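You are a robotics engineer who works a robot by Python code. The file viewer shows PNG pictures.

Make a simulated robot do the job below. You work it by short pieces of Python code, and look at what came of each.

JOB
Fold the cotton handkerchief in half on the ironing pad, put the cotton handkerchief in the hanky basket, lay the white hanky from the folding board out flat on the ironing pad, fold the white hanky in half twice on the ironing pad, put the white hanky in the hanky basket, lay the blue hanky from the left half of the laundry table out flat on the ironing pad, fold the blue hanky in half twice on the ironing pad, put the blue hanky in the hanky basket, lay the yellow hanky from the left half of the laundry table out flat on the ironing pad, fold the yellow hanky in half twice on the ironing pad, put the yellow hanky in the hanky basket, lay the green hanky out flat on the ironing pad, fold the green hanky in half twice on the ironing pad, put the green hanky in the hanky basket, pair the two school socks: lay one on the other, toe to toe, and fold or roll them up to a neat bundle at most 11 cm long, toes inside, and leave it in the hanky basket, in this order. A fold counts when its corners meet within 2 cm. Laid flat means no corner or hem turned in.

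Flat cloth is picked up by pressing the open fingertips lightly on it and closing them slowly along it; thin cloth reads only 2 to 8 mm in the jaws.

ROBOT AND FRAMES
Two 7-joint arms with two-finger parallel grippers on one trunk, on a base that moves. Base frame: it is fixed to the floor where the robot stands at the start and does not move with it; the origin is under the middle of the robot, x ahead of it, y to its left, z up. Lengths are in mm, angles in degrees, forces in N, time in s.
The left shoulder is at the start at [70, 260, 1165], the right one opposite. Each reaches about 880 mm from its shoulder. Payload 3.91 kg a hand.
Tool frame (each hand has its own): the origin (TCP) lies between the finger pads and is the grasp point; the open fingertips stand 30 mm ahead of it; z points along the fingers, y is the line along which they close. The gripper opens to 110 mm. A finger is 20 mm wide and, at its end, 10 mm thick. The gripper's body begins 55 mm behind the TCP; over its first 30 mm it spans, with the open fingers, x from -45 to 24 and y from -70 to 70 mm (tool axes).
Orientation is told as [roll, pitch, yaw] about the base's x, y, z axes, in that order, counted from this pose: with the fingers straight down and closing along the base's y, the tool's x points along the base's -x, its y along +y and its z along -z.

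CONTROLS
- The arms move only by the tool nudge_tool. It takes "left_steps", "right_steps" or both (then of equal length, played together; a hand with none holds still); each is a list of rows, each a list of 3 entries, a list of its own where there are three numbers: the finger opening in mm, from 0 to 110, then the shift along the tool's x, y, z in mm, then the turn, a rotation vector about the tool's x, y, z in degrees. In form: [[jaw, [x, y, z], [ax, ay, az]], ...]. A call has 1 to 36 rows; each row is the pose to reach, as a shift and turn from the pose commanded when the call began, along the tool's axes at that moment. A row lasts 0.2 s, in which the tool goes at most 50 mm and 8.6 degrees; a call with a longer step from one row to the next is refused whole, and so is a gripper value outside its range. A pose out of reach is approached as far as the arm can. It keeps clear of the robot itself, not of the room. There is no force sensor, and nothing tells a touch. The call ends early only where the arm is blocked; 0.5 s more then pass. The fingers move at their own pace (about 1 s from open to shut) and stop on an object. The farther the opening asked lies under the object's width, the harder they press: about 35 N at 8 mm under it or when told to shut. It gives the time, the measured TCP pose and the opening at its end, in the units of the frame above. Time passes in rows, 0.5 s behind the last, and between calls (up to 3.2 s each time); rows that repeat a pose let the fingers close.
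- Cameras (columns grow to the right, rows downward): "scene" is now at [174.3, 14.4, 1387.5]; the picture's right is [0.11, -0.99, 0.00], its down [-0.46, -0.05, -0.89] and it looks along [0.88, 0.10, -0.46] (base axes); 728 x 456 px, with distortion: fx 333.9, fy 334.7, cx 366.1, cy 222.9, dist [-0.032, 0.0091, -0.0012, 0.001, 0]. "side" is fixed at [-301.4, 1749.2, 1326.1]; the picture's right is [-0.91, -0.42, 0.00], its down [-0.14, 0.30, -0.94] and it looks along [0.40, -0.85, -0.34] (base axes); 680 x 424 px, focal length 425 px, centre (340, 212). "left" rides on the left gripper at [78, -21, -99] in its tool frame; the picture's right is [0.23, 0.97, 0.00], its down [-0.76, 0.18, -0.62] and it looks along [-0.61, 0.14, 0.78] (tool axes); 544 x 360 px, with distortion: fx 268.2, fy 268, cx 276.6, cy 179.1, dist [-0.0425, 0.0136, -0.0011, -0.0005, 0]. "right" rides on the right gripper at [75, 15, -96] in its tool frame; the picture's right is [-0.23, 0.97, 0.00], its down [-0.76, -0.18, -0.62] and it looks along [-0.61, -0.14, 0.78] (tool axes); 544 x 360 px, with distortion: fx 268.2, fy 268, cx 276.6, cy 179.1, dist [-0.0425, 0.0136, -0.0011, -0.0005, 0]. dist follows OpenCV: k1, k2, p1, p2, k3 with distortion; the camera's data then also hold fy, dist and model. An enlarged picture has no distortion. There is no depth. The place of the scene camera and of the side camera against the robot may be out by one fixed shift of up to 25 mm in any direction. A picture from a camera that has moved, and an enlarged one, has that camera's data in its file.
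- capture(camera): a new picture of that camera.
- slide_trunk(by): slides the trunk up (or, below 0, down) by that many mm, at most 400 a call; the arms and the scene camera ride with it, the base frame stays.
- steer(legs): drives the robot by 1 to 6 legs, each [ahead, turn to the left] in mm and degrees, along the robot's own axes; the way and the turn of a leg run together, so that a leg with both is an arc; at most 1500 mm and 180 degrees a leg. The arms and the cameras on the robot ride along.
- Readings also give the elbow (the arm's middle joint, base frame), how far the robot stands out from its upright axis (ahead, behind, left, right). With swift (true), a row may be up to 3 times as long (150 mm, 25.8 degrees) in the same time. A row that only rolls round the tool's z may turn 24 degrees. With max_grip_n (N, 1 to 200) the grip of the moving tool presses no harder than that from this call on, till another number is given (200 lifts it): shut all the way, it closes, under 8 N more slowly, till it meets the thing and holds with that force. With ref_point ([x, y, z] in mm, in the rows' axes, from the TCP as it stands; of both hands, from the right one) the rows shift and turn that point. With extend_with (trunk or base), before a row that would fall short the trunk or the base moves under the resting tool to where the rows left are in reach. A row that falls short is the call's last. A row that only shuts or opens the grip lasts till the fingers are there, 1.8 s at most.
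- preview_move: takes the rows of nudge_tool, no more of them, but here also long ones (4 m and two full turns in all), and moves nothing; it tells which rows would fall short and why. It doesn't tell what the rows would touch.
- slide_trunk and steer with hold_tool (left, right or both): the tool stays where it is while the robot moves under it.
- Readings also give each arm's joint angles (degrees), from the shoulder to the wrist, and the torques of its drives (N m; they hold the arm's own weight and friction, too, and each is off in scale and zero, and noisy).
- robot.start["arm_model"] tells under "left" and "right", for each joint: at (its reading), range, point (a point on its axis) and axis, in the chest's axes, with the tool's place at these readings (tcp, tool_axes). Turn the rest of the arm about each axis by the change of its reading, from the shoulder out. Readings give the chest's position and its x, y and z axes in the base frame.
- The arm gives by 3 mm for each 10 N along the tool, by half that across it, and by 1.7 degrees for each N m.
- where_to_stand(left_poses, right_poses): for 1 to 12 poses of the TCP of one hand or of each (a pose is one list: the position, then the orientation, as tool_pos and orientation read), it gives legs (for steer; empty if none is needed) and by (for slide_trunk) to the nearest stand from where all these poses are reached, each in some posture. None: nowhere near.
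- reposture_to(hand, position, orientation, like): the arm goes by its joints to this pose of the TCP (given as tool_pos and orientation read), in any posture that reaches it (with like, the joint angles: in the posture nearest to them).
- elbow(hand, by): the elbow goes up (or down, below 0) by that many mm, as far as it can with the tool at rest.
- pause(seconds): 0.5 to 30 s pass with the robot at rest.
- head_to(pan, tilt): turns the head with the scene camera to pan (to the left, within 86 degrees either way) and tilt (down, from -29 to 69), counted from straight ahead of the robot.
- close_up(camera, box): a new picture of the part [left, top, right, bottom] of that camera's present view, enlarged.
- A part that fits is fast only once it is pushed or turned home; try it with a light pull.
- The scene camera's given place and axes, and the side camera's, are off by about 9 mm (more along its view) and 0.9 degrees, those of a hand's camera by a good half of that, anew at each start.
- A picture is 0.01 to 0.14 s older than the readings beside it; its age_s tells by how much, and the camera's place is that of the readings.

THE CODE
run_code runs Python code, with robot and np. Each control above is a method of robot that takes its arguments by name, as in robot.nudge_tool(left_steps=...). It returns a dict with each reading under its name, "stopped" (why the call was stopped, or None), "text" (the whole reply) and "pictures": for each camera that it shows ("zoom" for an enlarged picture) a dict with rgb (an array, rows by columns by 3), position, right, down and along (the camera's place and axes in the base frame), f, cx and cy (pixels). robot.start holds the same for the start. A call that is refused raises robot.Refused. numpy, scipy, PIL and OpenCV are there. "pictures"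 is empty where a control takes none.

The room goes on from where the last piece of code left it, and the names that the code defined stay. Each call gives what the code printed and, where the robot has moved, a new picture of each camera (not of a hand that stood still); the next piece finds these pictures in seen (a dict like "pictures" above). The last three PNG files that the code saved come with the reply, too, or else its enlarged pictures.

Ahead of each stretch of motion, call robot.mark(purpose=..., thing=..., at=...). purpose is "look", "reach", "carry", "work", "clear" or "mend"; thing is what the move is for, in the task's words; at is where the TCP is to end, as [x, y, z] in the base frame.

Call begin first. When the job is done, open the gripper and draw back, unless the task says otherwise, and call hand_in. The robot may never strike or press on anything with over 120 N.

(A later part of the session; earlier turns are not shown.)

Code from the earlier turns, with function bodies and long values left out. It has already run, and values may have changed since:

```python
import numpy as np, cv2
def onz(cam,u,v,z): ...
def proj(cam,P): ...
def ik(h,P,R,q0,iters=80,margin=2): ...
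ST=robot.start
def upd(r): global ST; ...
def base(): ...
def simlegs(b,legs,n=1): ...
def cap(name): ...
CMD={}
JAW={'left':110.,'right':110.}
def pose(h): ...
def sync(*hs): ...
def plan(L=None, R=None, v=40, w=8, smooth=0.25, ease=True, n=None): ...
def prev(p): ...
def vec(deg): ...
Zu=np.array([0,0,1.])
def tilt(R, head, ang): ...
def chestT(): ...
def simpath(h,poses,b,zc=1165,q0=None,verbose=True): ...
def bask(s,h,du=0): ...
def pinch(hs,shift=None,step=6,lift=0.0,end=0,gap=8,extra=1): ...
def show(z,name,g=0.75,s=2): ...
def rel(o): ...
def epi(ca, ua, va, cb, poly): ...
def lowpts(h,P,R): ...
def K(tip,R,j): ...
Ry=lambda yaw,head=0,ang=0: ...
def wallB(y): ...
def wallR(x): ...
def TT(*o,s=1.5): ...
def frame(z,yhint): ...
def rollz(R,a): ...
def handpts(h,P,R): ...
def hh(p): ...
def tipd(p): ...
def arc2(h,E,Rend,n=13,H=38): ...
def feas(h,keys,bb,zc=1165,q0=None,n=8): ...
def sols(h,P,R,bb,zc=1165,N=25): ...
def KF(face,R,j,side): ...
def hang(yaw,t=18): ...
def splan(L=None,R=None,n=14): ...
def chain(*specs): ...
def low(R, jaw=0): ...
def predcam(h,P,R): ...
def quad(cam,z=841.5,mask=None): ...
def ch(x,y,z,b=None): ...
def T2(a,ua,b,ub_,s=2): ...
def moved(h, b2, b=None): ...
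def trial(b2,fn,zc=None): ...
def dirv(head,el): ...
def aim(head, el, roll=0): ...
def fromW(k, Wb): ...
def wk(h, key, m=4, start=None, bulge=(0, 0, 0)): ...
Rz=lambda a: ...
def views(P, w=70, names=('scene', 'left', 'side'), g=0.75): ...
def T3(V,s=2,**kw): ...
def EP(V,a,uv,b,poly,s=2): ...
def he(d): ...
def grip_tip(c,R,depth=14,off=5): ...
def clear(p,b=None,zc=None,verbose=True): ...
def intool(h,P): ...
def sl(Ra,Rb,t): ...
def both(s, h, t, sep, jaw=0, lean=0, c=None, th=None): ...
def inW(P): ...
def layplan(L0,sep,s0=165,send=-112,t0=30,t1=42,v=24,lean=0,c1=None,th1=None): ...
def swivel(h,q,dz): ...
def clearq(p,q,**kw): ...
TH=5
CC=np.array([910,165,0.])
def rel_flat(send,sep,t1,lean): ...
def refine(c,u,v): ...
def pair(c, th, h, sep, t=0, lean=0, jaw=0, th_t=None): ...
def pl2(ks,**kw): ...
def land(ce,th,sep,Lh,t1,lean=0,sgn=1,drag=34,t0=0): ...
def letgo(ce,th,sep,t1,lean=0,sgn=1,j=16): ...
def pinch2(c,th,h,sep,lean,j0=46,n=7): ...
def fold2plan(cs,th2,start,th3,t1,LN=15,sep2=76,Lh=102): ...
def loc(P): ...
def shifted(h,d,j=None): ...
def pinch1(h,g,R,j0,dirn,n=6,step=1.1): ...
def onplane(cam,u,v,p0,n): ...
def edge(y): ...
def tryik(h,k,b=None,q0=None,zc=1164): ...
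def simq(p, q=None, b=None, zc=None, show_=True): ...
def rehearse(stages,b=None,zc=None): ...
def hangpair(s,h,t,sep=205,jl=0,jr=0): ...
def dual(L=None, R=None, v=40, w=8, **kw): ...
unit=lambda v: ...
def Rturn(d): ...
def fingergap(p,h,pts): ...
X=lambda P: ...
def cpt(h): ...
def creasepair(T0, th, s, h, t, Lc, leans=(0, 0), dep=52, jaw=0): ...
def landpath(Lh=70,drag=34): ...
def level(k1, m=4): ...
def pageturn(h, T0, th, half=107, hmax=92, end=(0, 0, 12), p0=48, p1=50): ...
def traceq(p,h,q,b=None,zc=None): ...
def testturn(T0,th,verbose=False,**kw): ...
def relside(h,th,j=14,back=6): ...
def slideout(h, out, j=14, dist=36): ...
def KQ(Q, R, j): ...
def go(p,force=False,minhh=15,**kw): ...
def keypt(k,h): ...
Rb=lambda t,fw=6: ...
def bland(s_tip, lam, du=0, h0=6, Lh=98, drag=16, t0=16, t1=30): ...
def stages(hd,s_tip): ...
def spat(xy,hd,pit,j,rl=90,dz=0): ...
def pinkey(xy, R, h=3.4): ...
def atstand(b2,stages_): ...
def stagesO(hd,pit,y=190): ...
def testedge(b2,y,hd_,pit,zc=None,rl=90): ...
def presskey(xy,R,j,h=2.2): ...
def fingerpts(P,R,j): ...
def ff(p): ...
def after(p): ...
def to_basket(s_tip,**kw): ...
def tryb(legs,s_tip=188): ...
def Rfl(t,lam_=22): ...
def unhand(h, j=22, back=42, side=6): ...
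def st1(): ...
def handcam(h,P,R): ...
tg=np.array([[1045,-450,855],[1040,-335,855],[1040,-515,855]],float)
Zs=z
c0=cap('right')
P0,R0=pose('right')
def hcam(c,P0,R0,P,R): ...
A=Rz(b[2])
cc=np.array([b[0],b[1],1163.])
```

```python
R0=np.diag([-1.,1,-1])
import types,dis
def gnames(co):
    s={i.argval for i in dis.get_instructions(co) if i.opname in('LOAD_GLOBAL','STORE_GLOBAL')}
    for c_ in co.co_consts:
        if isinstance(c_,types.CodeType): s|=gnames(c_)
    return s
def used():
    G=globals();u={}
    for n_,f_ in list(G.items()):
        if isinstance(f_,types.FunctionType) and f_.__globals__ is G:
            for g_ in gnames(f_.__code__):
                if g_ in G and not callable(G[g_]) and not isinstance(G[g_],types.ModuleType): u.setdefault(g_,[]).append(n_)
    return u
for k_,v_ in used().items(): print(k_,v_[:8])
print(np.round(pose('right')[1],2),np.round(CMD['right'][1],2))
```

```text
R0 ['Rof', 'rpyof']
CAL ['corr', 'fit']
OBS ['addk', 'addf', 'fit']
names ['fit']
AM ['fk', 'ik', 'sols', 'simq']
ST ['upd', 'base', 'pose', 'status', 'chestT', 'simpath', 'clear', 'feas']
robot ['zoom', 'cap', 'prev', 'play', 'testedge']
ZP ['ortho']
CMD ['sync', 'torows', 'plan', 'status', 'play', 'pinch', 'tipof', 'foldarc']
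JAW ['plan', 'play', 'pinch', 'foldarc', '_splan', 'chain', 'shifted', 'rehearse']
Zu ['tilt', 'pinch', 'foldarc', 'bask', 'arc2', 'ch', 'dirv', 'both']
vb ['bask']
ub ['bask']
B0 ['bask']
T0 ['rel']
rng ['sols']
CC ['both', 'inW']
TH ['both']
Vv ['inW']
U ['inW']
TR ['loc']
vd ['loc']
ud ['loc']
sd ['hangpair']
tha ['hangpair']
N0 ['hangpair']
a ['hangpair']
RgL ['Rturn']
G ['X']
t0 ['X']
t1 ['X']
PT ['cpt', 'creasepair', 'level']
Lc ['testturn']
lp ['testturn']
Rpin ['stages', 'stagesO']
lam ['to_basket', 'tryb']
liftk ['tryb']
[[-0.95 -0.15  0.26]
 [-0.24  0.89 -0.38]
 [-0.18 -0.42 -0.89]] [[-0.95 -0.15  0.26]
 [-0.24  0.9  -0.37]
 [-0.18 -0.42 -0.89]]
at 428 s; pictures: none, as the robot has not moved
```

```python
def seek():
    c0=cap('right');Pa,Ra=pose('right');b=base();A=Rz(b[2]);cc=np.array([b[0],b[1],1163.])
    for tip in[(1000,-280,985),(980,-250,990),(960,-220,990),(1010,-290,1000),(990,-290,1010)]:
      for yaw in(5,20,35):
        for hd in(-45,-65,-90):
          for an in(25,33):
            R_=tilt(Ry(yaw),hd,an);k=K(tip,R_,22)
            c=hcam(c0,Pa,Ra,k[0],R_);uv=proj(c,tg)[0]
            if not(uv[1]>15 and uv[0]>15): continue
            q=np.array(ST['right_joint angles'],float)
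            for P,R,_ in plan(R=[k])['right']: q,e=ik('right',A.T@(P-cc),A.T@R,q,margin=0.3)
            if e<1: print(tip,yaw,hd,an,uv.round(0),np.round(c['position']),q.round(0))
seek()
```

```text
(1000, -280, 985) 5 -45 25 [170.  64.] [ 897. -244. 1074.] [ 140.   64. -142.  104.  -84.   -7.  138.]
(1000, -280, 985) 5 -45 33 [183.  41.] [ 889. -236. 1059.] [ 140.   62. -145.  110.  -84.  -15.  146.]
(1000, -280, 985) 5 -65 25 [191.  76.] [ 910. -233. 1082.] [ 137.   56. -147.   98.  -84.    0.  137.]
(1000, -280, 985) 20 -45 25 [163.  31.] [ 898. -261. 1080.] [ 140.   64. -142.  104.  -84.   -7.  123.]
(1000, -280, 985) 20 -65 25 [183.  51.] [ 911. -249. 1089.] [ 137.   56. -147.   98.  -84.    0.  122.]
(1000, -280, 985) 35 -65 25 [180.  22.] [ 916. -265. 1097.] [ 137.   56. -147.   98.  -84.    0.  107.]
(980, -250, 990) 5 -45 25 [159.  76.] [ 877. -214. 1079.] [ 142.   61. -144.  111.  -84.   -5.  147.]
(980, -250, 990) 5 -45 33 [173.  53.] [ 869. -206. 1064.] [ 141.   58. -147.  117.  -84.  -13.  156.]
(980, -250, 990) 20 -45 25 [147.  41.] [ 878. -231. 1085.] [ 142.   61. -144.  111.  -84.   -5.  132.]
(980, -250, 990) 20 -45 33 [168.  21.] [ 869. -222. 1072.] [ 141.   58. -147.  117.  -84.  -13.  141.]
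(960, -220, 990) 5 -45 25 [148.  90.] [ 857. -184. 1079.] [ 141.   58. -143.  117.  -84.   -4.  156.]
(960, -220, 990) 5 -45 33 [162.  65.] [ 849. -176. 1064.] [ 140.   53. -146.  123.  -84.  -11.  165.]
(960, -220, 990) 5 -65 25 [169. 101.] [ 870. -173. 1087.] [ 138.   50. -146.  111.  -84.    4.  154.]
(960, -220, 990) 20 -45 25 [130.  52.] [ 858. -201. 1085.] [ 141.   58. -143.  117.  -84.   -4.  141.]
(960, -220, 990) 20 -45 33 [152.  31.] [ 849. -192. 1072.] [ 140.   53. -146.  123.  -84.  -11.  150.]
(960, -220, 990) 20 -65 25 [151.  70.] [ 871. -189. 1094.] [ 138.   50. -146.  111.  -84.    4.  139.]
(960, -220, 990) 35 -65 25 [138.  32.] [ 876. -205. 1102.] [ 138.   50. -146.  111.  -84.    4.  124.]
(1010, -290, 1000) 5 -45 25 [179.  47.] [ 907. -254. 1089.] [ 142.   63. -143.  100.  -84.   -5.  134.]
(1010, -290, 1000) 5 -45 33 [192.  23.] [ 899. -246. 1074.] [ 142.   62. -146.  107.  -84.  -14.  142.]
(1010, -290, 1000) 20 -45 25 [178.  17.] [ 908. -271. 1095.] [ 142.   63. -143.  100.  -84.   -5.  119.]
at 428 s; pictures: none, as the robot has not moved
```

```python
robot.mark(purpose='clear',thing='white hanky',at=[995,-270,1015])
r=go(plan(R=[K((1002,-282,988),tilt(Ry(16),-60,25),22)],v=40))
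V=views(np.array([1055,-430,860.]),70,('right',))
```

```text
right {'wall': 143, 'back': 119, 'shelf': 106, 'top': 189, 'err': 0} end q [ 138.   57. -146.   99.  -84.   -2.  126.] elbow [ 768. -324. 1308.]
4 rows; every row is in reach
left [ 759.6  527.9 1049.1] [18.0, 0.1, -118.4] gap 37.9 err [ 0.9  0.5 -0.6] 0.1 q [115, 40, -101, 108, -72, 14, 21] tq [20.76, -2.38, 8.21, -1.47] elb [486.0, 695.0, 1290.0]
right [ 996.5 -270.5 1014.9] [-24.6, -5.8, 17.1] gap 21.7 err [ 0.8  0.5 -0.3] 0.3 q [138, 57, -146, 99, -84, -2, 127] tq [14.72, -13.83, 6.18, -3.49] elb [769.0, -323.0, 1308.0]
t 429.1 chest [338.4, 117.8, 1162.7]
at 429 s; pictures: scene, right, side, v_right.png
```

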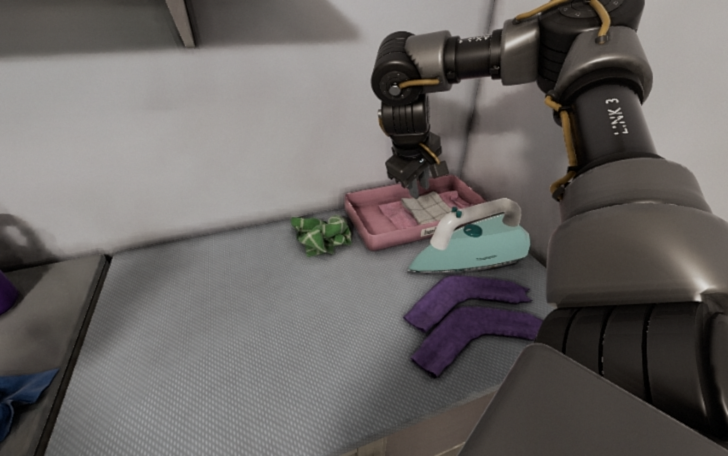

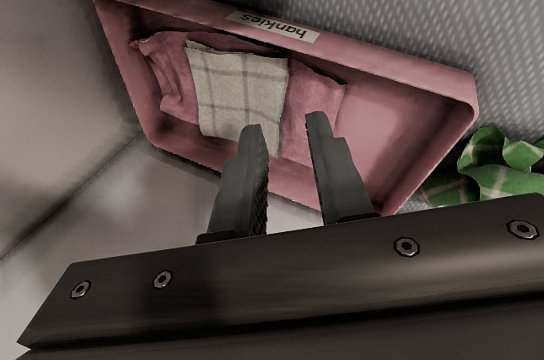

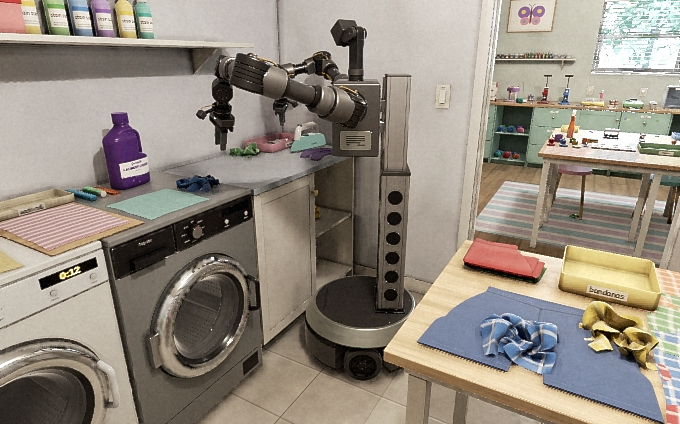

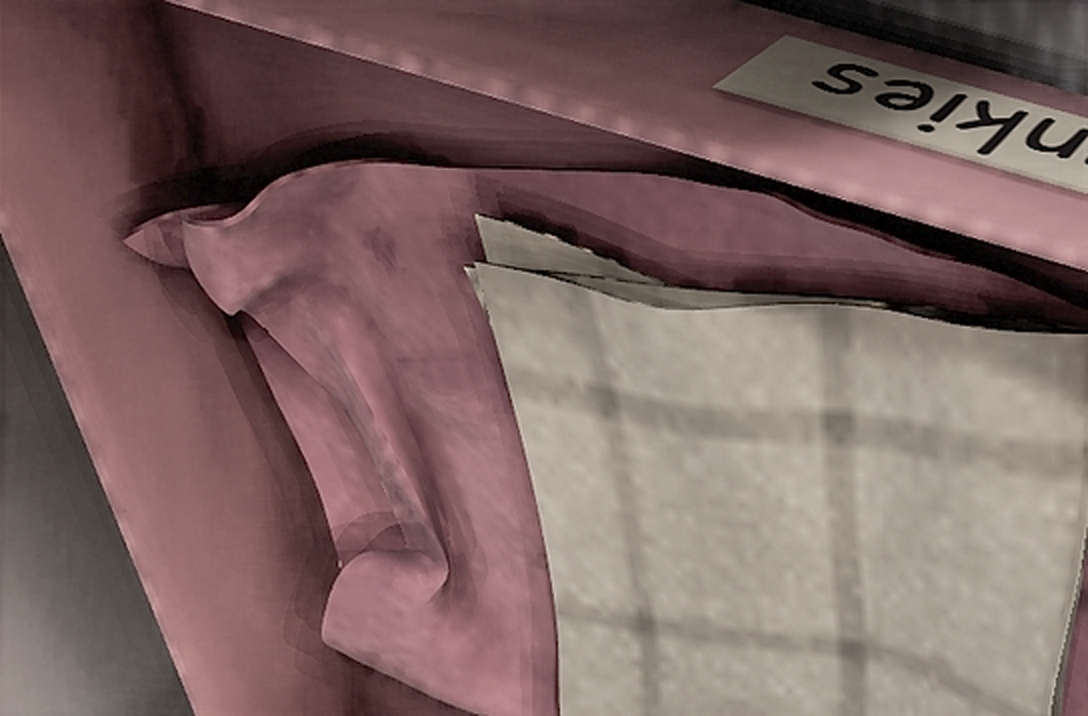

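```python
c=V['right']
pts=[onz(c,u/2,v/2,z) for u,v,z in[(476,214,852),(466,267,854),(474,262,855),(125,238,850),(183,222,856)]]
print(np.round(pts,1),np.linalg.norm(pts[0]-pts[1]),np.linalg.norm(pts[3]-pts[4]))
print(np.round([onz(Zs,u/2,v/2,760) for u,v in[(132,540),(470,85),(548,562),(825,642),(590,390),(858,510)]]))
```

```text
[[1034.5 -445.7  852. ]
 [1043.4 -449.1  854. ]
 [1041.6 -446.2  855. ]
 [1055.1 -535.   850. ]
 [1045.5 -511.   856. ]] 9.721611132240573 26.490878132431032
[[ -78. 1061.  760.]
 [-134.  409.  760.]
 [-268.  991.  760.]
 [-391.  995.  760.]
 [-270.  824.  760.]
 [-407.  881.  760.]]
at 429 s; pictures: none, as the robot has not moved
```

```python
V=views(np.array([1050,-510,862.]),32,('scene','right'))
```

```text
at 429 s; pictures: v_scene.png, v_right.png
```

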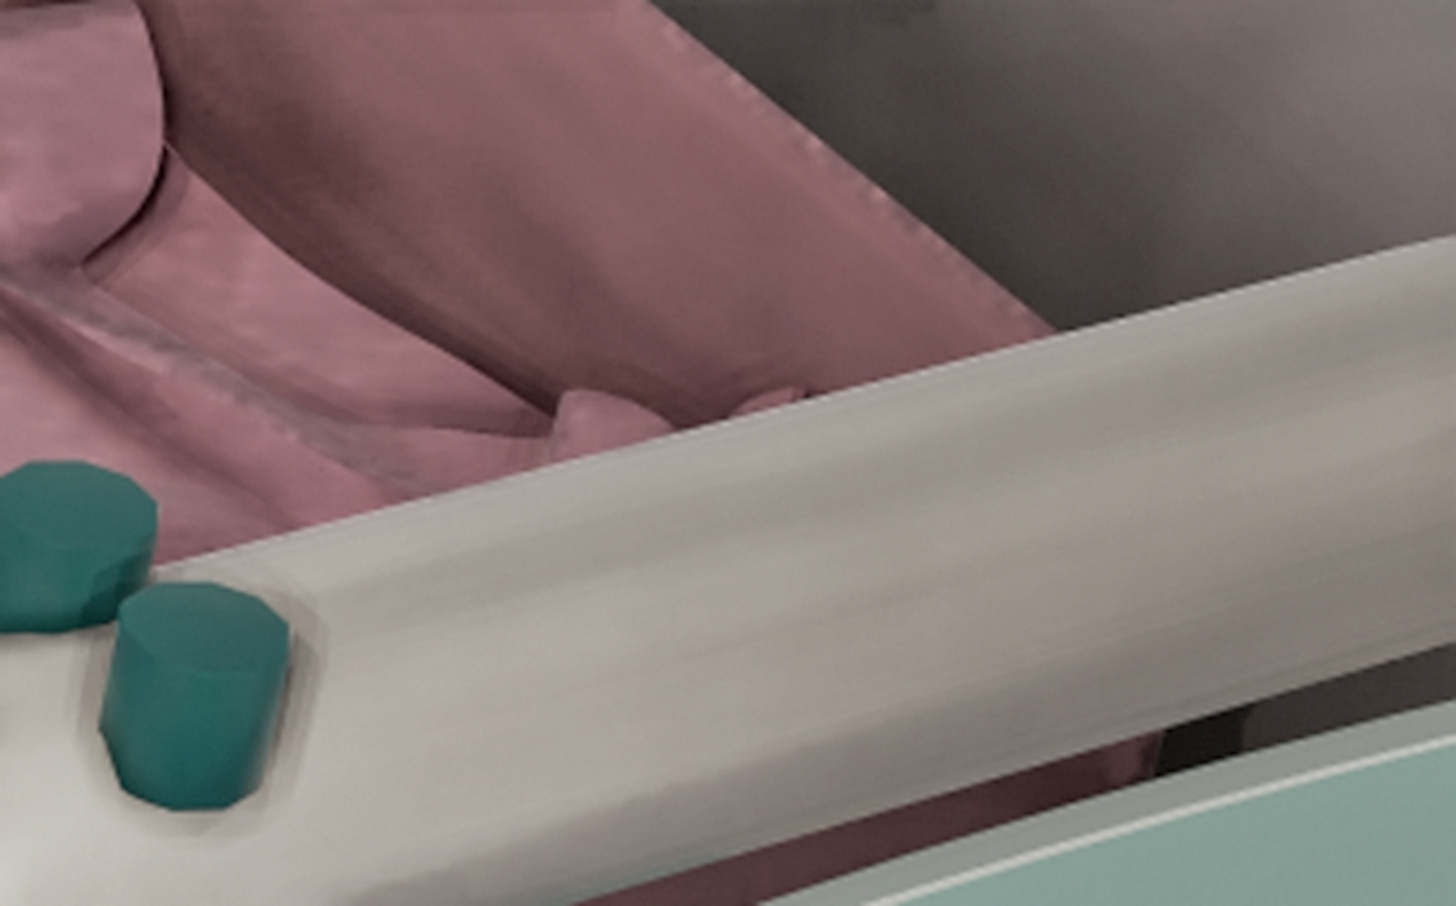

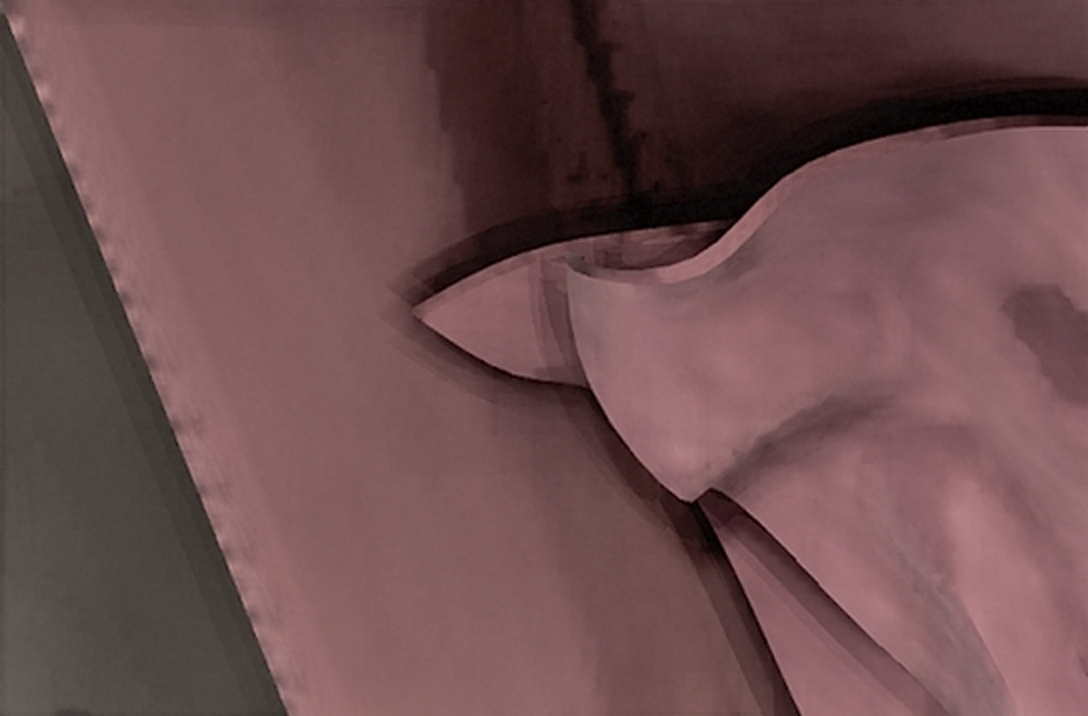

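```python
pl_,e_=T3(V,scene=(800,388),right=(413,315));print(pl_,e_)
print(T3(V,scene=(568,392),right=(692,500)))
for z_ in(852,858,864,870):
    p_=onz(V['right'],568/2,263/2,z_);print(z_,p_.round(1),np.linalg.norm(p_-pl_).round(1),(proj(V['scene'],np.array([p_]))*2).round(0))
```

```text
[1036.6 -499.7  881.8] [1.0, 1.0]
(array([1047. , -482.3,  879.8]), [1.2, 1.2])
852 [1047.3 -515.5  852. ] 35.4 [[780. 573.]]
858 [1043.8 -508.7  858. ] 26.4 [[761. 555.]]
864 [1040.2 -501.8  864. ] 18.3 [[742. 536.]]
870 [1036.7 -495.   870. ] 12.7 [[723. 517.]]
at 429 s; pictures: none, as the robot has not moved
```

```python
def trav(h,b=None,z=1060):
    b=base() if b is None else b;sg=1 if h=='left' else -1
    return K(ch(470,sg*215,z,b),Ry(b[2]-sg*55,b[2]-sg*45,30),38)
robot.mark(purpose='clear',thing='white hanky',at=[float(x) for x in trav('right')[0]])
kt=trav('right')
p=plan(R=[K((955,-160,1035),tilt(Ry(42),-10,24),30),kt],v=48)
print(simlegs(base(),[[0,66],[450,37]]))
r=go(p)
```

```text
[[338.4        117.8         87.73970162]
 [214.72990264 542.37693166 124.73970162]]
right {'wall': 117, 'back': 176, 'shelf': 105, 'top': 197, 'err': 0} end q [ 138.   49. -121.  133.  -51.    8.  122.] elbow [ 776. -278. 1352.]
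11 rows; every row is in reach
left [ 759.4  528.  1049.1] [18.0, 0.1, -118.4] gap 37.9 err [ 0.7  0.6 -0.6] 0.1 q [115, 40, -101, 108, -72, 14, 21] tq [22.35, -2.34, 8.25, -1.3] elb [486.0, 695.0, 1290.0]
right [ 848.9   79.2 1086.1] [-5.6, -29.5, 78.1] gap 37.7 err [0.2 0.8 0.1] 0.1 q [136, 50, -117, 133, -53, 8, 122] tq [14.03, -6.75, 6.21, -4.44] elb [781.0, -278.0, 1343.0]
t 431.9 chest [338.2, 117.8, 1163.4]
at 432 s; pictures: scene, right, side
```

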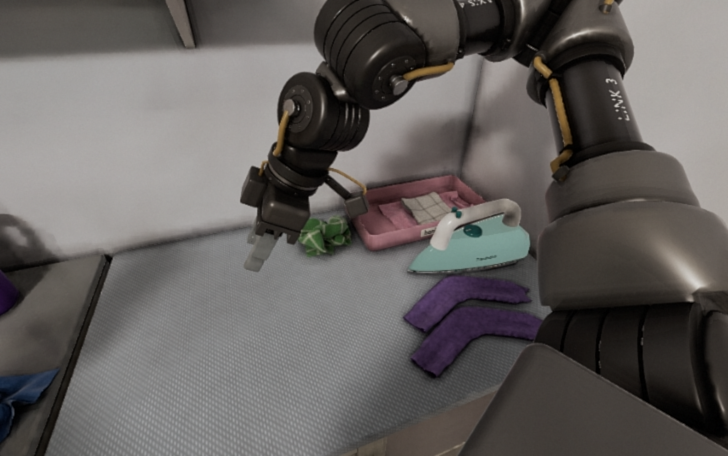

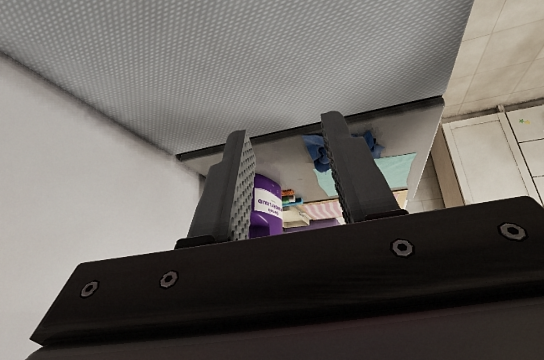

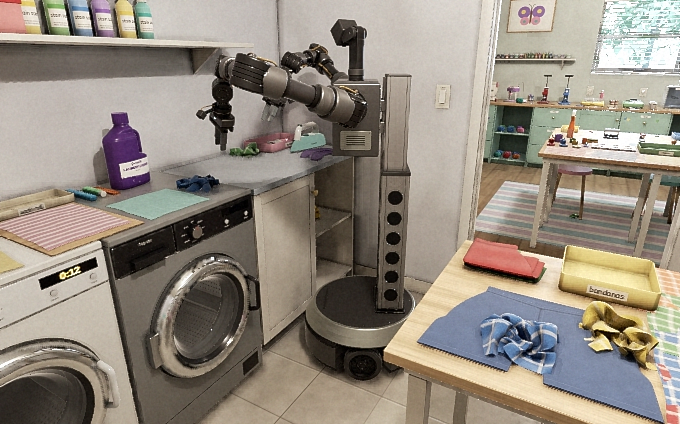

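```python
robot.mark(purpose='reach',thing='blue hanky',at=[-330,910,800])
upd(robot.head_to(pan=18,tilt=42))
r=upd(robot.steer(legs=[[0,66],[450,37]]));sync();print(r['stopped'],base())
V=views(np.array([-335,915,780.]),110,('scene','left','side'))
```

```text
None [220.4        554.1        123.51050235]
at 440 s; pictures: scene, right, left, side, v_scene.png, v_left.png, v_side.png
```

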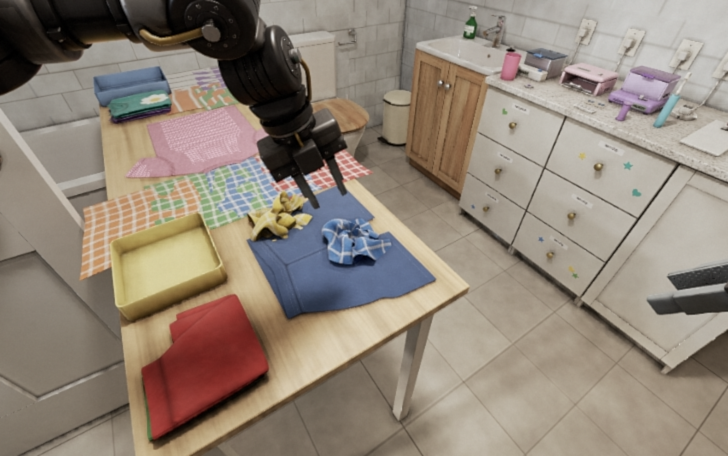

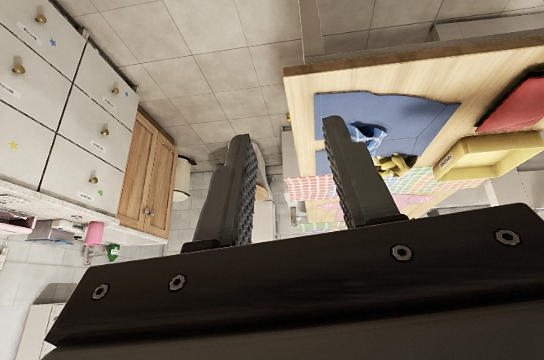

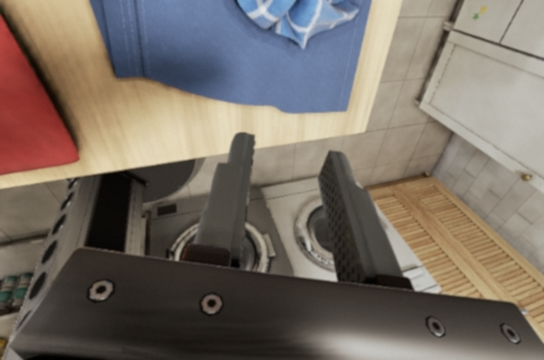

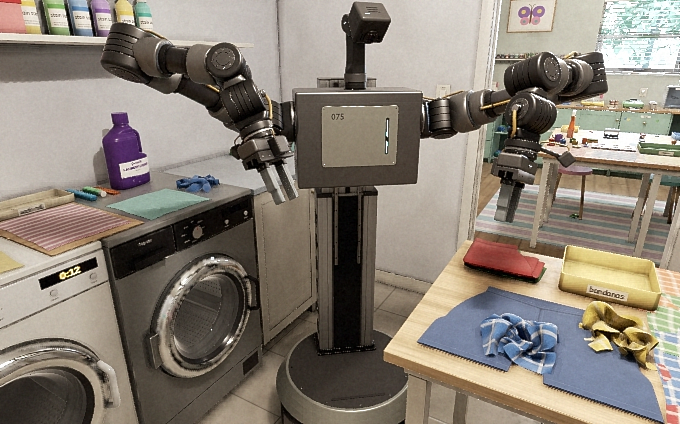

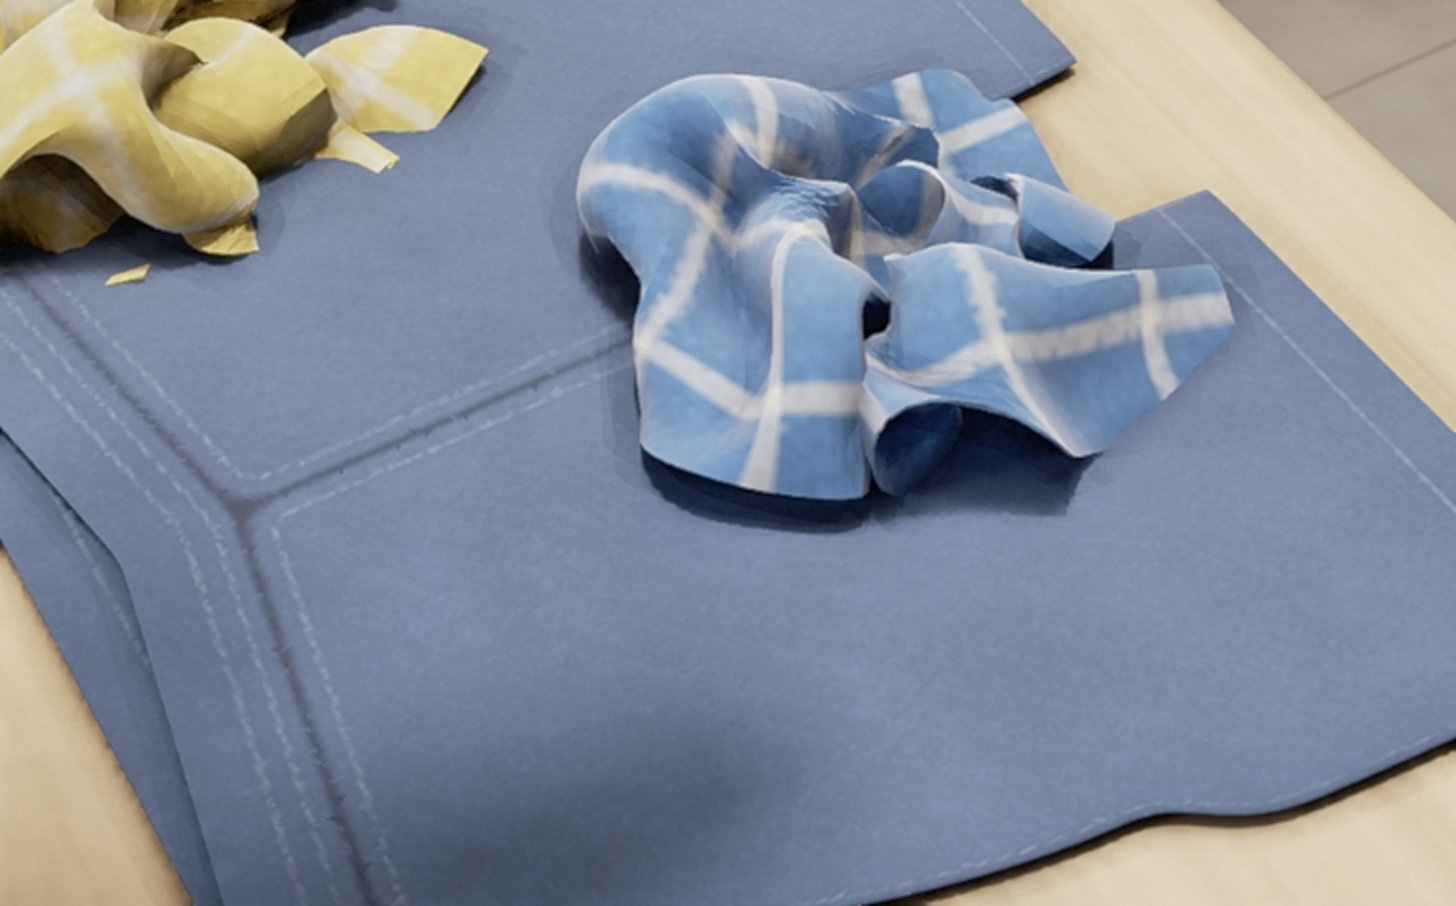

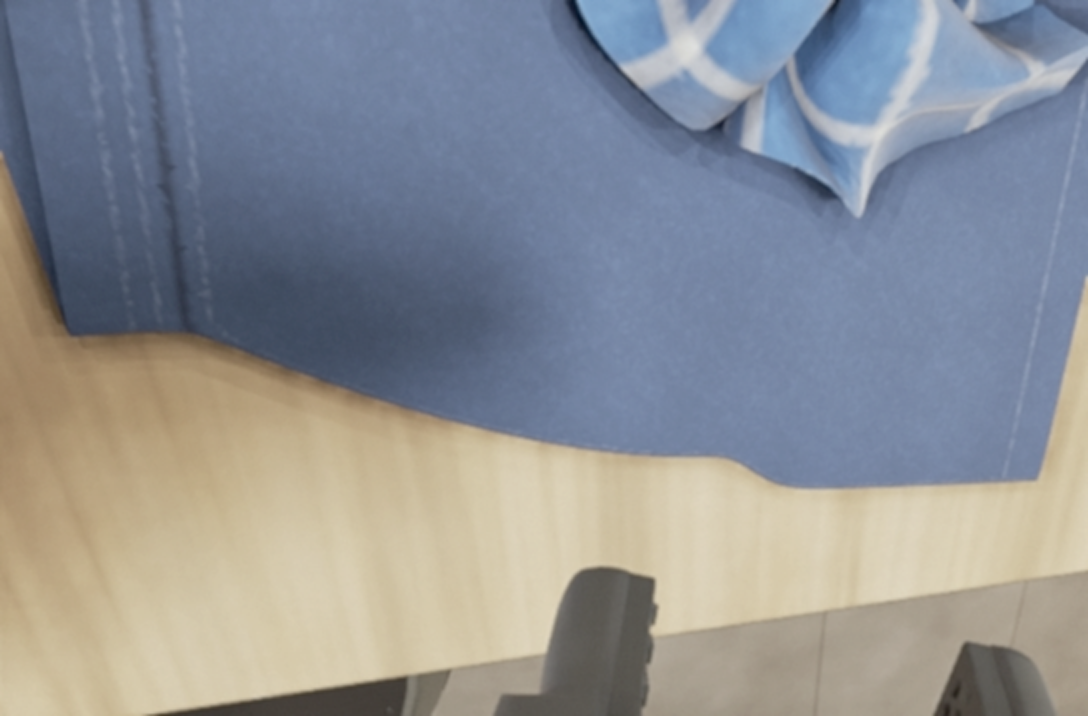

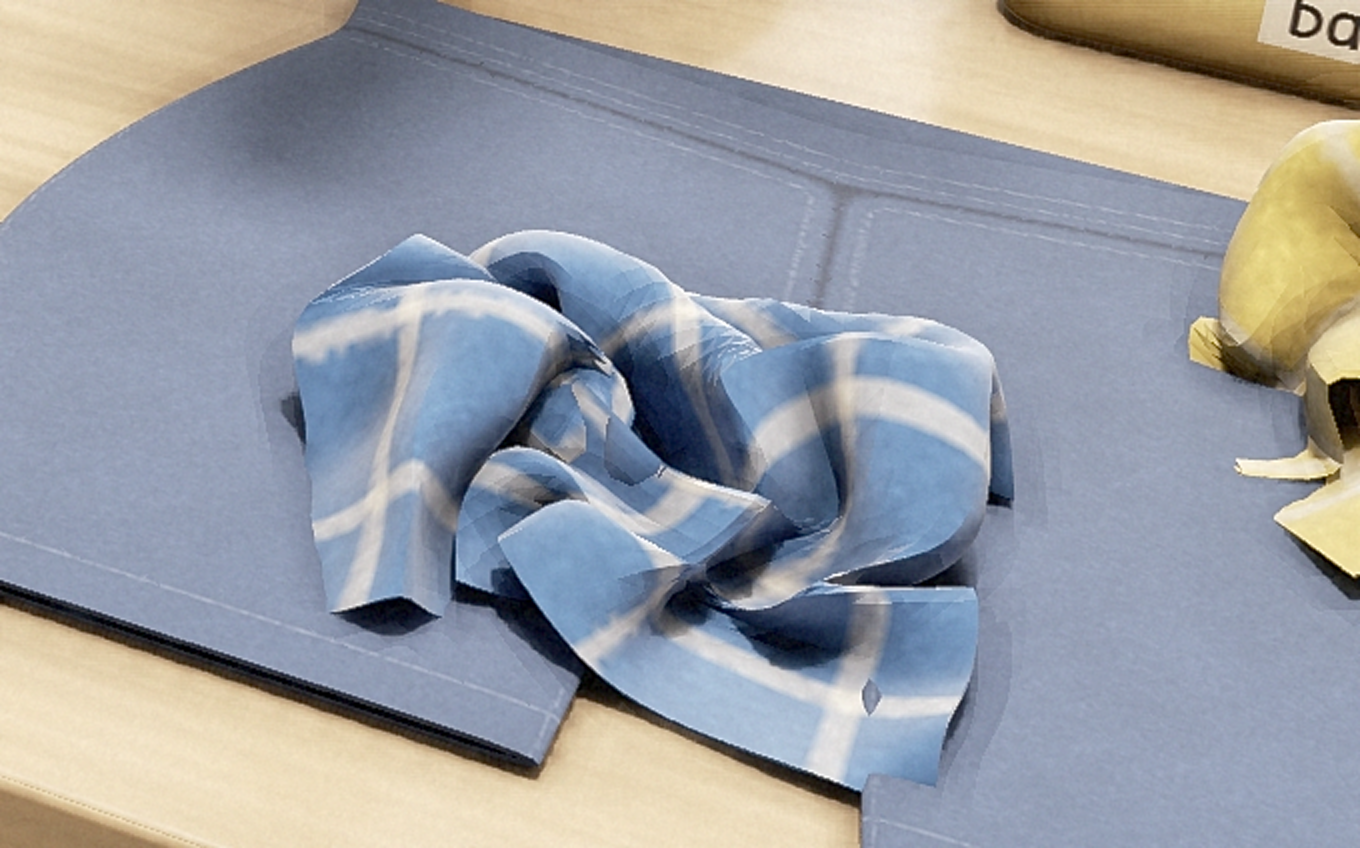

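```python
print('shorts corner',T3(V,scene=(1207,190),side=(540,765)))
print('shorts corner2',T3(V,scene=(1075,65),side=(862,850)))
print('seam',T3(V,scene=(243,510),side=(838,190)))
print('raised hem',T3(V,scene=(1080,456),side=(418,235),left=(858,215)))
print('a',T3(V,scene=(1235,322),side=(332,612)),T3(V,scene=(1215,265),side=(442,617)))
for uv in[(1115,222),(1100,258),(1015,178)]: print(uv,T3(V,scene=uv,side=(498,538)))
V2=views(np.array([-325,960,775.]),55,('scene','side'))
```

```text
shorts corner (array([-320.4, 1058.8,  791.9]), [7.0, 7.0])
shorts corner2 (array([-378.3, 1060.6,  793.8]), [6.3, 6.3])
seam (array([-369.4,  808.7,  795.1]), [7.1, 7.1])
raised hem (array([-261. ,  961.1,  836.5]), [14.4, 13.9, 12.4])
a (array([-277.2, 1031.5,  795. ]), [7.7, 7.7]) (array([-295.1, 1035.7,  801.4]), [3.7, 3.7])
(1115, 222) (array([-306.9, 1017. ,  813.9]), [8.1, 8.1])
(1100, 258) (array([-305.6, 1010.1,  808. ]), [6.6, 6.6])
(1015, 178) (array([-317.2, 1006.3,  815.5]), [20.9, 20.9])
at 440 s; pictures: v_scene.png, v_side.png
```

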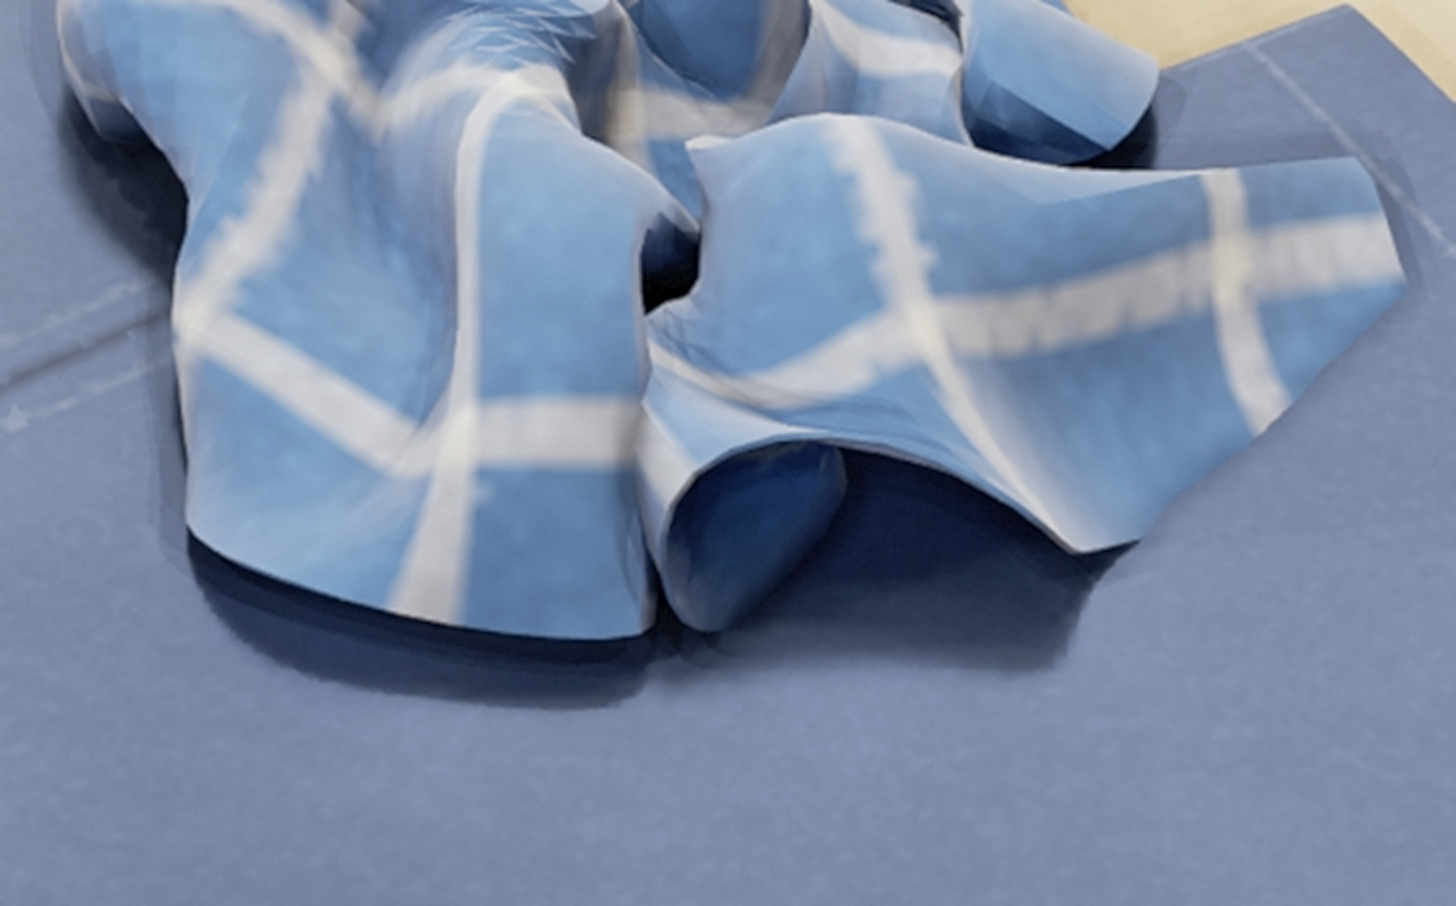

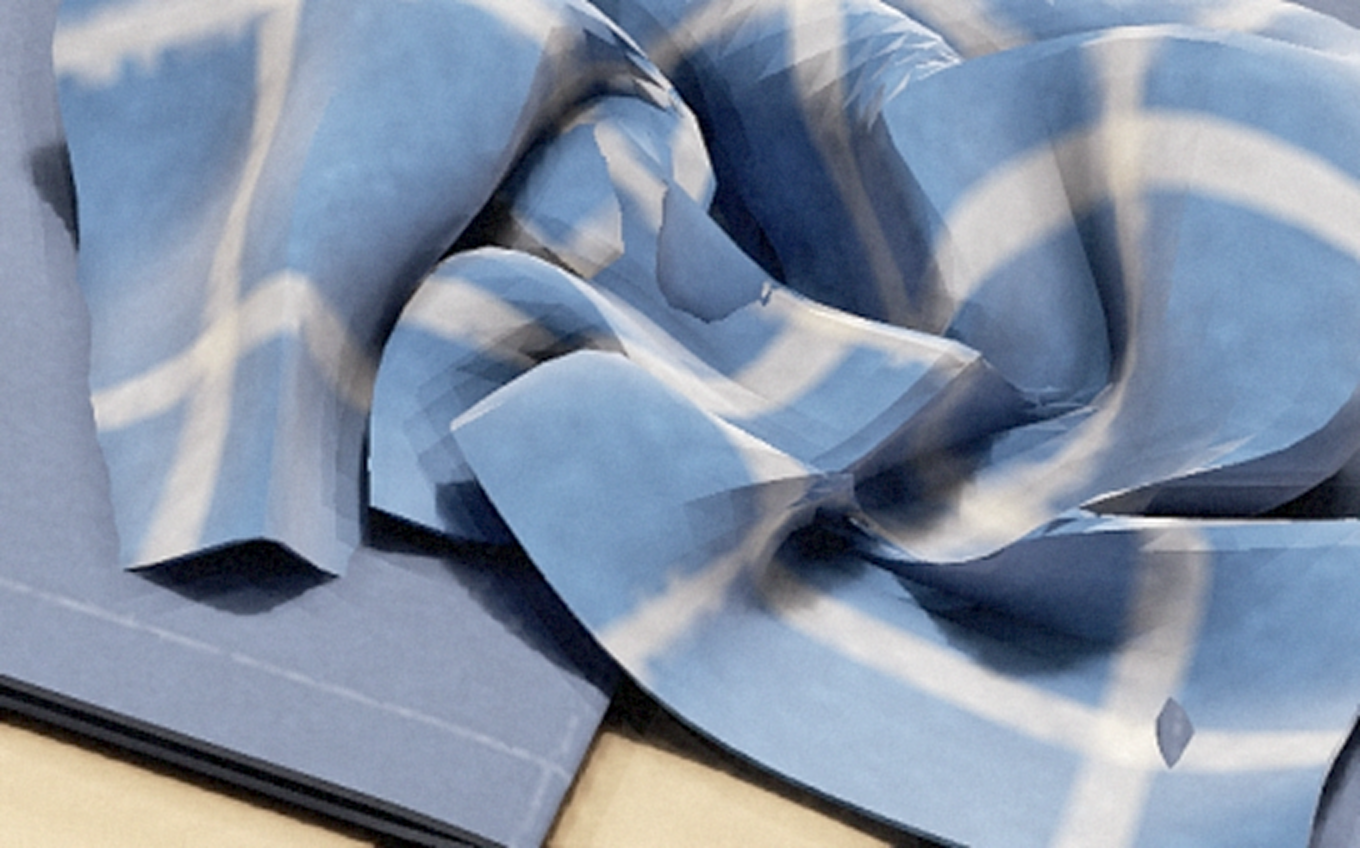

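```python
print('end',T3(V2,scene=(1358,158),side=(268,540)))
print('line1',T3(V2,scene=(1220,174),side=(292,277)))
print('cross1',T3(V2,scene=(1230,270),side=(215,358)))
print('cross2',T3(V,scene=(992,345),side=(412,305)))
print('line2 top',T3(V,scene=(965,250),side=(505,305)),T3(V,scene=(960,245),side=(545,328)))
print('2nd fold',EP(V2,'side',(490,250),'scene',[(810,5),(900,60),(960,60)]))
```

```text
end (array([-290. , 1033.4,  804.1]), [6.9, 6.9])
line1 (array([-287.1, 1007.7,  819.6]), [6.1, 6.1])
cross1 (array([-281.7, 1007. ,  807.2]), [7.6, 7.6])
cross2 (array([-281.6,  959. ,  828.1]), [7.9, 7.9])
line2 top (array([-300.9,  966.2,  838.5]), [8.4, 8.4]) (array([-308. ,  968.4,  835.1]), [6.4, 6.4])
2nd fold (array([-301.2,  996.4,  817.6]), np.float64(99.5))
at 440 s; pictures: none, as the robot has not moved
```

```python
def test_stand(S,cc,th,zc=1163):
    global CC,TH
    CC=np.array([cc[0],cc[1],0.]);TH=th;sv=dict(CMD),dict(JAW),{h:ST[h+'_joint angles'] for h in CMD}
    try:
        k=both(160,268,32,226)
        for h,kk in zip(('left','right'),k):
            rs=tryik(h,kk,b=S,q0=[110,50,-110,100,-50,0,0],zc=zc);print(h,rs)
            ST[h+'_joint angles']=rs[0][0];CMD[h]=kk[:2];JAW[h]=0
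        mid=CC+vec(th)*5
        rehearse([('lay',lambda:layplan(230,233,s0=160,send=-104,t0=32,t1=36,lean=5)),('rel',lambda:rel_flat(-104,233,36,5)),
                  ('press',lambda:pl2([pair(mid,th,2,216,jaw=100)])),('lift',lambda:pl2([pair(mid,th,95,216)]))],b=S,zc=zc)
    finally:
        CMD.update(sv[0]);JAW.update(sv[1])
        for h in CMD: ST[h+'_joint angles']=sv[2][h]
test_stand((184,100,4),(815,135),-2)
```

```text
left [([112, -13, -130, 18, -64, 34, 37], [587, 281, 1279])]
right [([115, 0, -110, 39, -74, 8, 47], [617, -100, 1311])]
lay 17 rows, hh 131
left {'wall': 715, 'back': 268, 'shelf': 142, 'top': 69, 'err': 0} end q [ 81.  25. -90. 121. -84. -45.  85.] elbow [ 577.  521. 1109.]
right {'wall': 235, 'back': 258, 'shelf': 137, 'top': 61, 'err': 0} end q [  96.   12. -112.  125.  -84.  -41.  121.] elbow [ 650. -178. 1189.]
   left margin [60, 12, 38, 14, 0, 70, 87] err 0.4
   right margin [56, 26, 35, 19, 0, 74, 51] err 0.1
rel 10 rows, hh 158
right {'wall': 197, 'back': 366, 'shelf': 240, 'top': 62, 'err': 0} end q [ 104.   18. -104.   81.  -76.   11.   70.] elbow [ 638. -216. 1242.]
left {'wall': 744, 'back': 380, 'shelf': 246, 'top': 74, 'err': 0} end q [ 98.  13. -96.  65. -84.   8.  47.] elbow [ 603.  443. 1215.]
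   right margin [66, 35, 33, 14, 0, 74, 49] err 0.4
   left margin [72, 36, 51, 19, 0, 70, 87] err 0.4
press 4 rows, hh 116
left {'wall': 713, 'back': 360, 'shelf': 249, 'top': 83, 'err': 0} end q [  92.   -1. -105.   43.  -81.   12.   39.] elbow [ 615.  352. 1166.]
right {'wall': 255, 'back': 351, 'shelf': 243, 'top': 83, 'err': 0} end q [  96.    6. -111.   62.  -74.   15.   63.] elbow [ 650. -137. 1190.]
   left margin [73, 22, 42, 41, 1, 103, 126] err 0.5
   right margin [68, 29, 36, 60, 8, 100, 103] err 0.4
lift 7 rows, hh 116
left {'wall': 701, 'back': 360, 'shelf': 221, 'top': 92, 'err': 0} end q [ 103.   -2. -111.   46.  -84.   24.   41.] elbow [ 608.  350. 1237.]
right {'wall': 302, 'back': 351, 'shelf': 216, 'top': 92, 'err': 0} end q [ 105.    6. -109.   62.  -81.   21.   62.] elbow [ 641. -137. 1249.]
   left margin [67, 21, 36, 41, 0, 91, 131] err 0.4
   right margin [65, 29, 36, 60, 3, 94, 109] err 0.3
at 440 s; pictures: none, as the robot has not moved
```

```python
test_stand((215,100,5),(814,135),-2)
for S_ in[(177,73,9.8),(215,100,5),(225,100,5)]:
  for y_ in(110,150):
    for hd_ in(17,26):
        R_=aim(hd_,-41,90);k=KQ((edge(y_)-12,y_,820),R_,38)
        print(S_,y_,hd_,tryik('right',k,b=S_,q0=[103,-14,-130,124,-75,-54,129]))
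```

```text
left [([115, -3, -109, 41, -70, 12, 40], [611, 348, 1311])]
right [([117, 8, -106, 58, -76, 2, 58], [649, -144, 1327])]
lay 17 rows, hh 131
left {'wall': 726, 'back': 269, 'shelf': 143, 'top': 69, 'err': 0} end q [  94.   20. -110.  128.  -73.  -44.   97.] elbow [ 617.  498. 1180.]
right {'wall': 238, 'back': 259, 'shelf': 138, 'top': 61, 'err': 0} end q [ 101.    5. -120.  132.  -84.  -41.  137.] elbow [ 682. -129. 1218.]
   left margin [56, 24, 37, 16, 11, 71, 75] err 0.2
   right margin [54, 28, 27, 12, 0, 74, 35] err 0.3
rel 10 rows, hh 158
right {'wall': 204, 'back': 367, 'shelf': 242, 'top': 63, 'err': 0} end q [ 108.   21. -110.   93.  -71.   12.   79.] elbow [ 665. -230. 1264.]
left {'wall': 743, 'back': 381, 'shelf': 255, 'top': 75, 'err': 0} end q [ 104.   15. -106.   79.  -75.   14.   58.] elbow [ 619.  463. 1245.]
   right margin [62, 28, 24, 6, 0, 73, 32] err 0.3
   left margin [66, 38, 37, 13, 9, 71, 75] err 0.2
press 4 rows, hh 116
left {'wall': 713, 'back': 361, 'shelf': 257, 'top': 83, 'err': 0} end q [  96.    3. -112.   62.  -73.   16.   53.] elbow [ 640.  387. 1193.]
right {'wall': 241, 'back': 352, 'shelf': 245, 'top': 83, 'err': 0} end q [  99.   10. -115.   77.  -69.   14.   74.] elbow [ 684. -159. 1210.]
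   left margin [68, 26, 35, 60, 10, 99, 115] err 0.4
   right margin [64, 33, 32, 54, 13, 101, 93] err 0.4
lift 7 rows, hh 116
left {'wall': 707, 'back': 361, 'shelf': 223, 'top': 92, 'err': 0} end q [ 105.    3. -110.   63.  -80.   22.   52.] elbow [ 630.  386. 1252.]
right {'wall': 293, 'back': 352, 'shelf': 219, 'top': 92, 'err': 0} end q [ 108.   11. -112.   78.  -76.   21.   74.] elbow [ 671. -163. 1270.]
   left margin [65, 26, 35, 60, 4, 93, 118] err 0.3
   right margin [62, 33, 33, 66, 8, 94, 97] err 0.3
(177, 73, 9.8) 110 17 [([102, -18, -136, 124, -82, -51, 148], [611, 25, 1213])]
(177, 73, 9.8) 110 26 [([101, -10, -135, 126, -74, -60, 129], [636, -22, 1211])]
(177, 73, 9.8) 150 17 [([101, -19, -132, 117, -80, -48, 139], [609, 30, 1210])]
(177, 73, 9.8) 150 26 [([100, -12, -131, 120, -71, -56, 122], [631, -10, 1209])]
(215, 100, 5) 110 17 []
(215, 100, 5) 110 26 [([101, -21, -139, 131, -82, -61, 146], [636, 31, 1210])]
(215, 100, 5) 150 17 []
(215, 100, 5) 150 26 [([100, -20, -132, 125, -79, -57, 135], [639, 26, 1207])]
(225, 100, 5) 110 17 []
(225, 100, 5) 110 26 []
(225, 100, 5) 150 17 []
(225, 100, 5) 150 26 []
at 440 s; pictures: none, as the robot has not moved
```

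```python
robot.mark(purpose='reach',thing='blue hanky',at=[-292,984,846])
Rg=Ry(73,95,14)
tipg=np.array([-293,988,816.])
p=plan(L=[K(tipg-Rg[:,2]*62,Rg,26)],v=40)
r=go(p)
V=views(tipg+Zu*10,60,('scene','left','side'))
```

```text
left {'wall': 921, 'back': 999, 'shelf': 999, 'top': 888, 'err': 0} end q [  96.   27. -101.   85.  -70.   -1.   98.] elbow [-350.  678. 1192.]
13 rows; every row is in reach
left [-290.2  965.4  905.7] [5.3, -13.0, 72.4] gap 26.0 err [ 0.9 -0.4  0.4] 0.1 q [95, 28, -99, 85, -71, -2, 97] tq [26.93, 1.02, 8.26, 0.48] elb [-350.0, 677.0, 1189.0]
right [ 154.8 1061.9 1085.8] [-5.6, -29.5, -179.7] gap 37.7 err [ 0.7 -0.6  0.1] 0.0 q [135, 50, -116, 133, -53, 8, 122] tq [14.33, -7.26, 6.29, -4.0] elb [519.0, 1069.0, 1342.0]
t 442.9 chest [221.3, 553.7, 1163.7]
at 443 s; pictures: scene, left, side, v_scene.png, v_left.png, v_side.png
```

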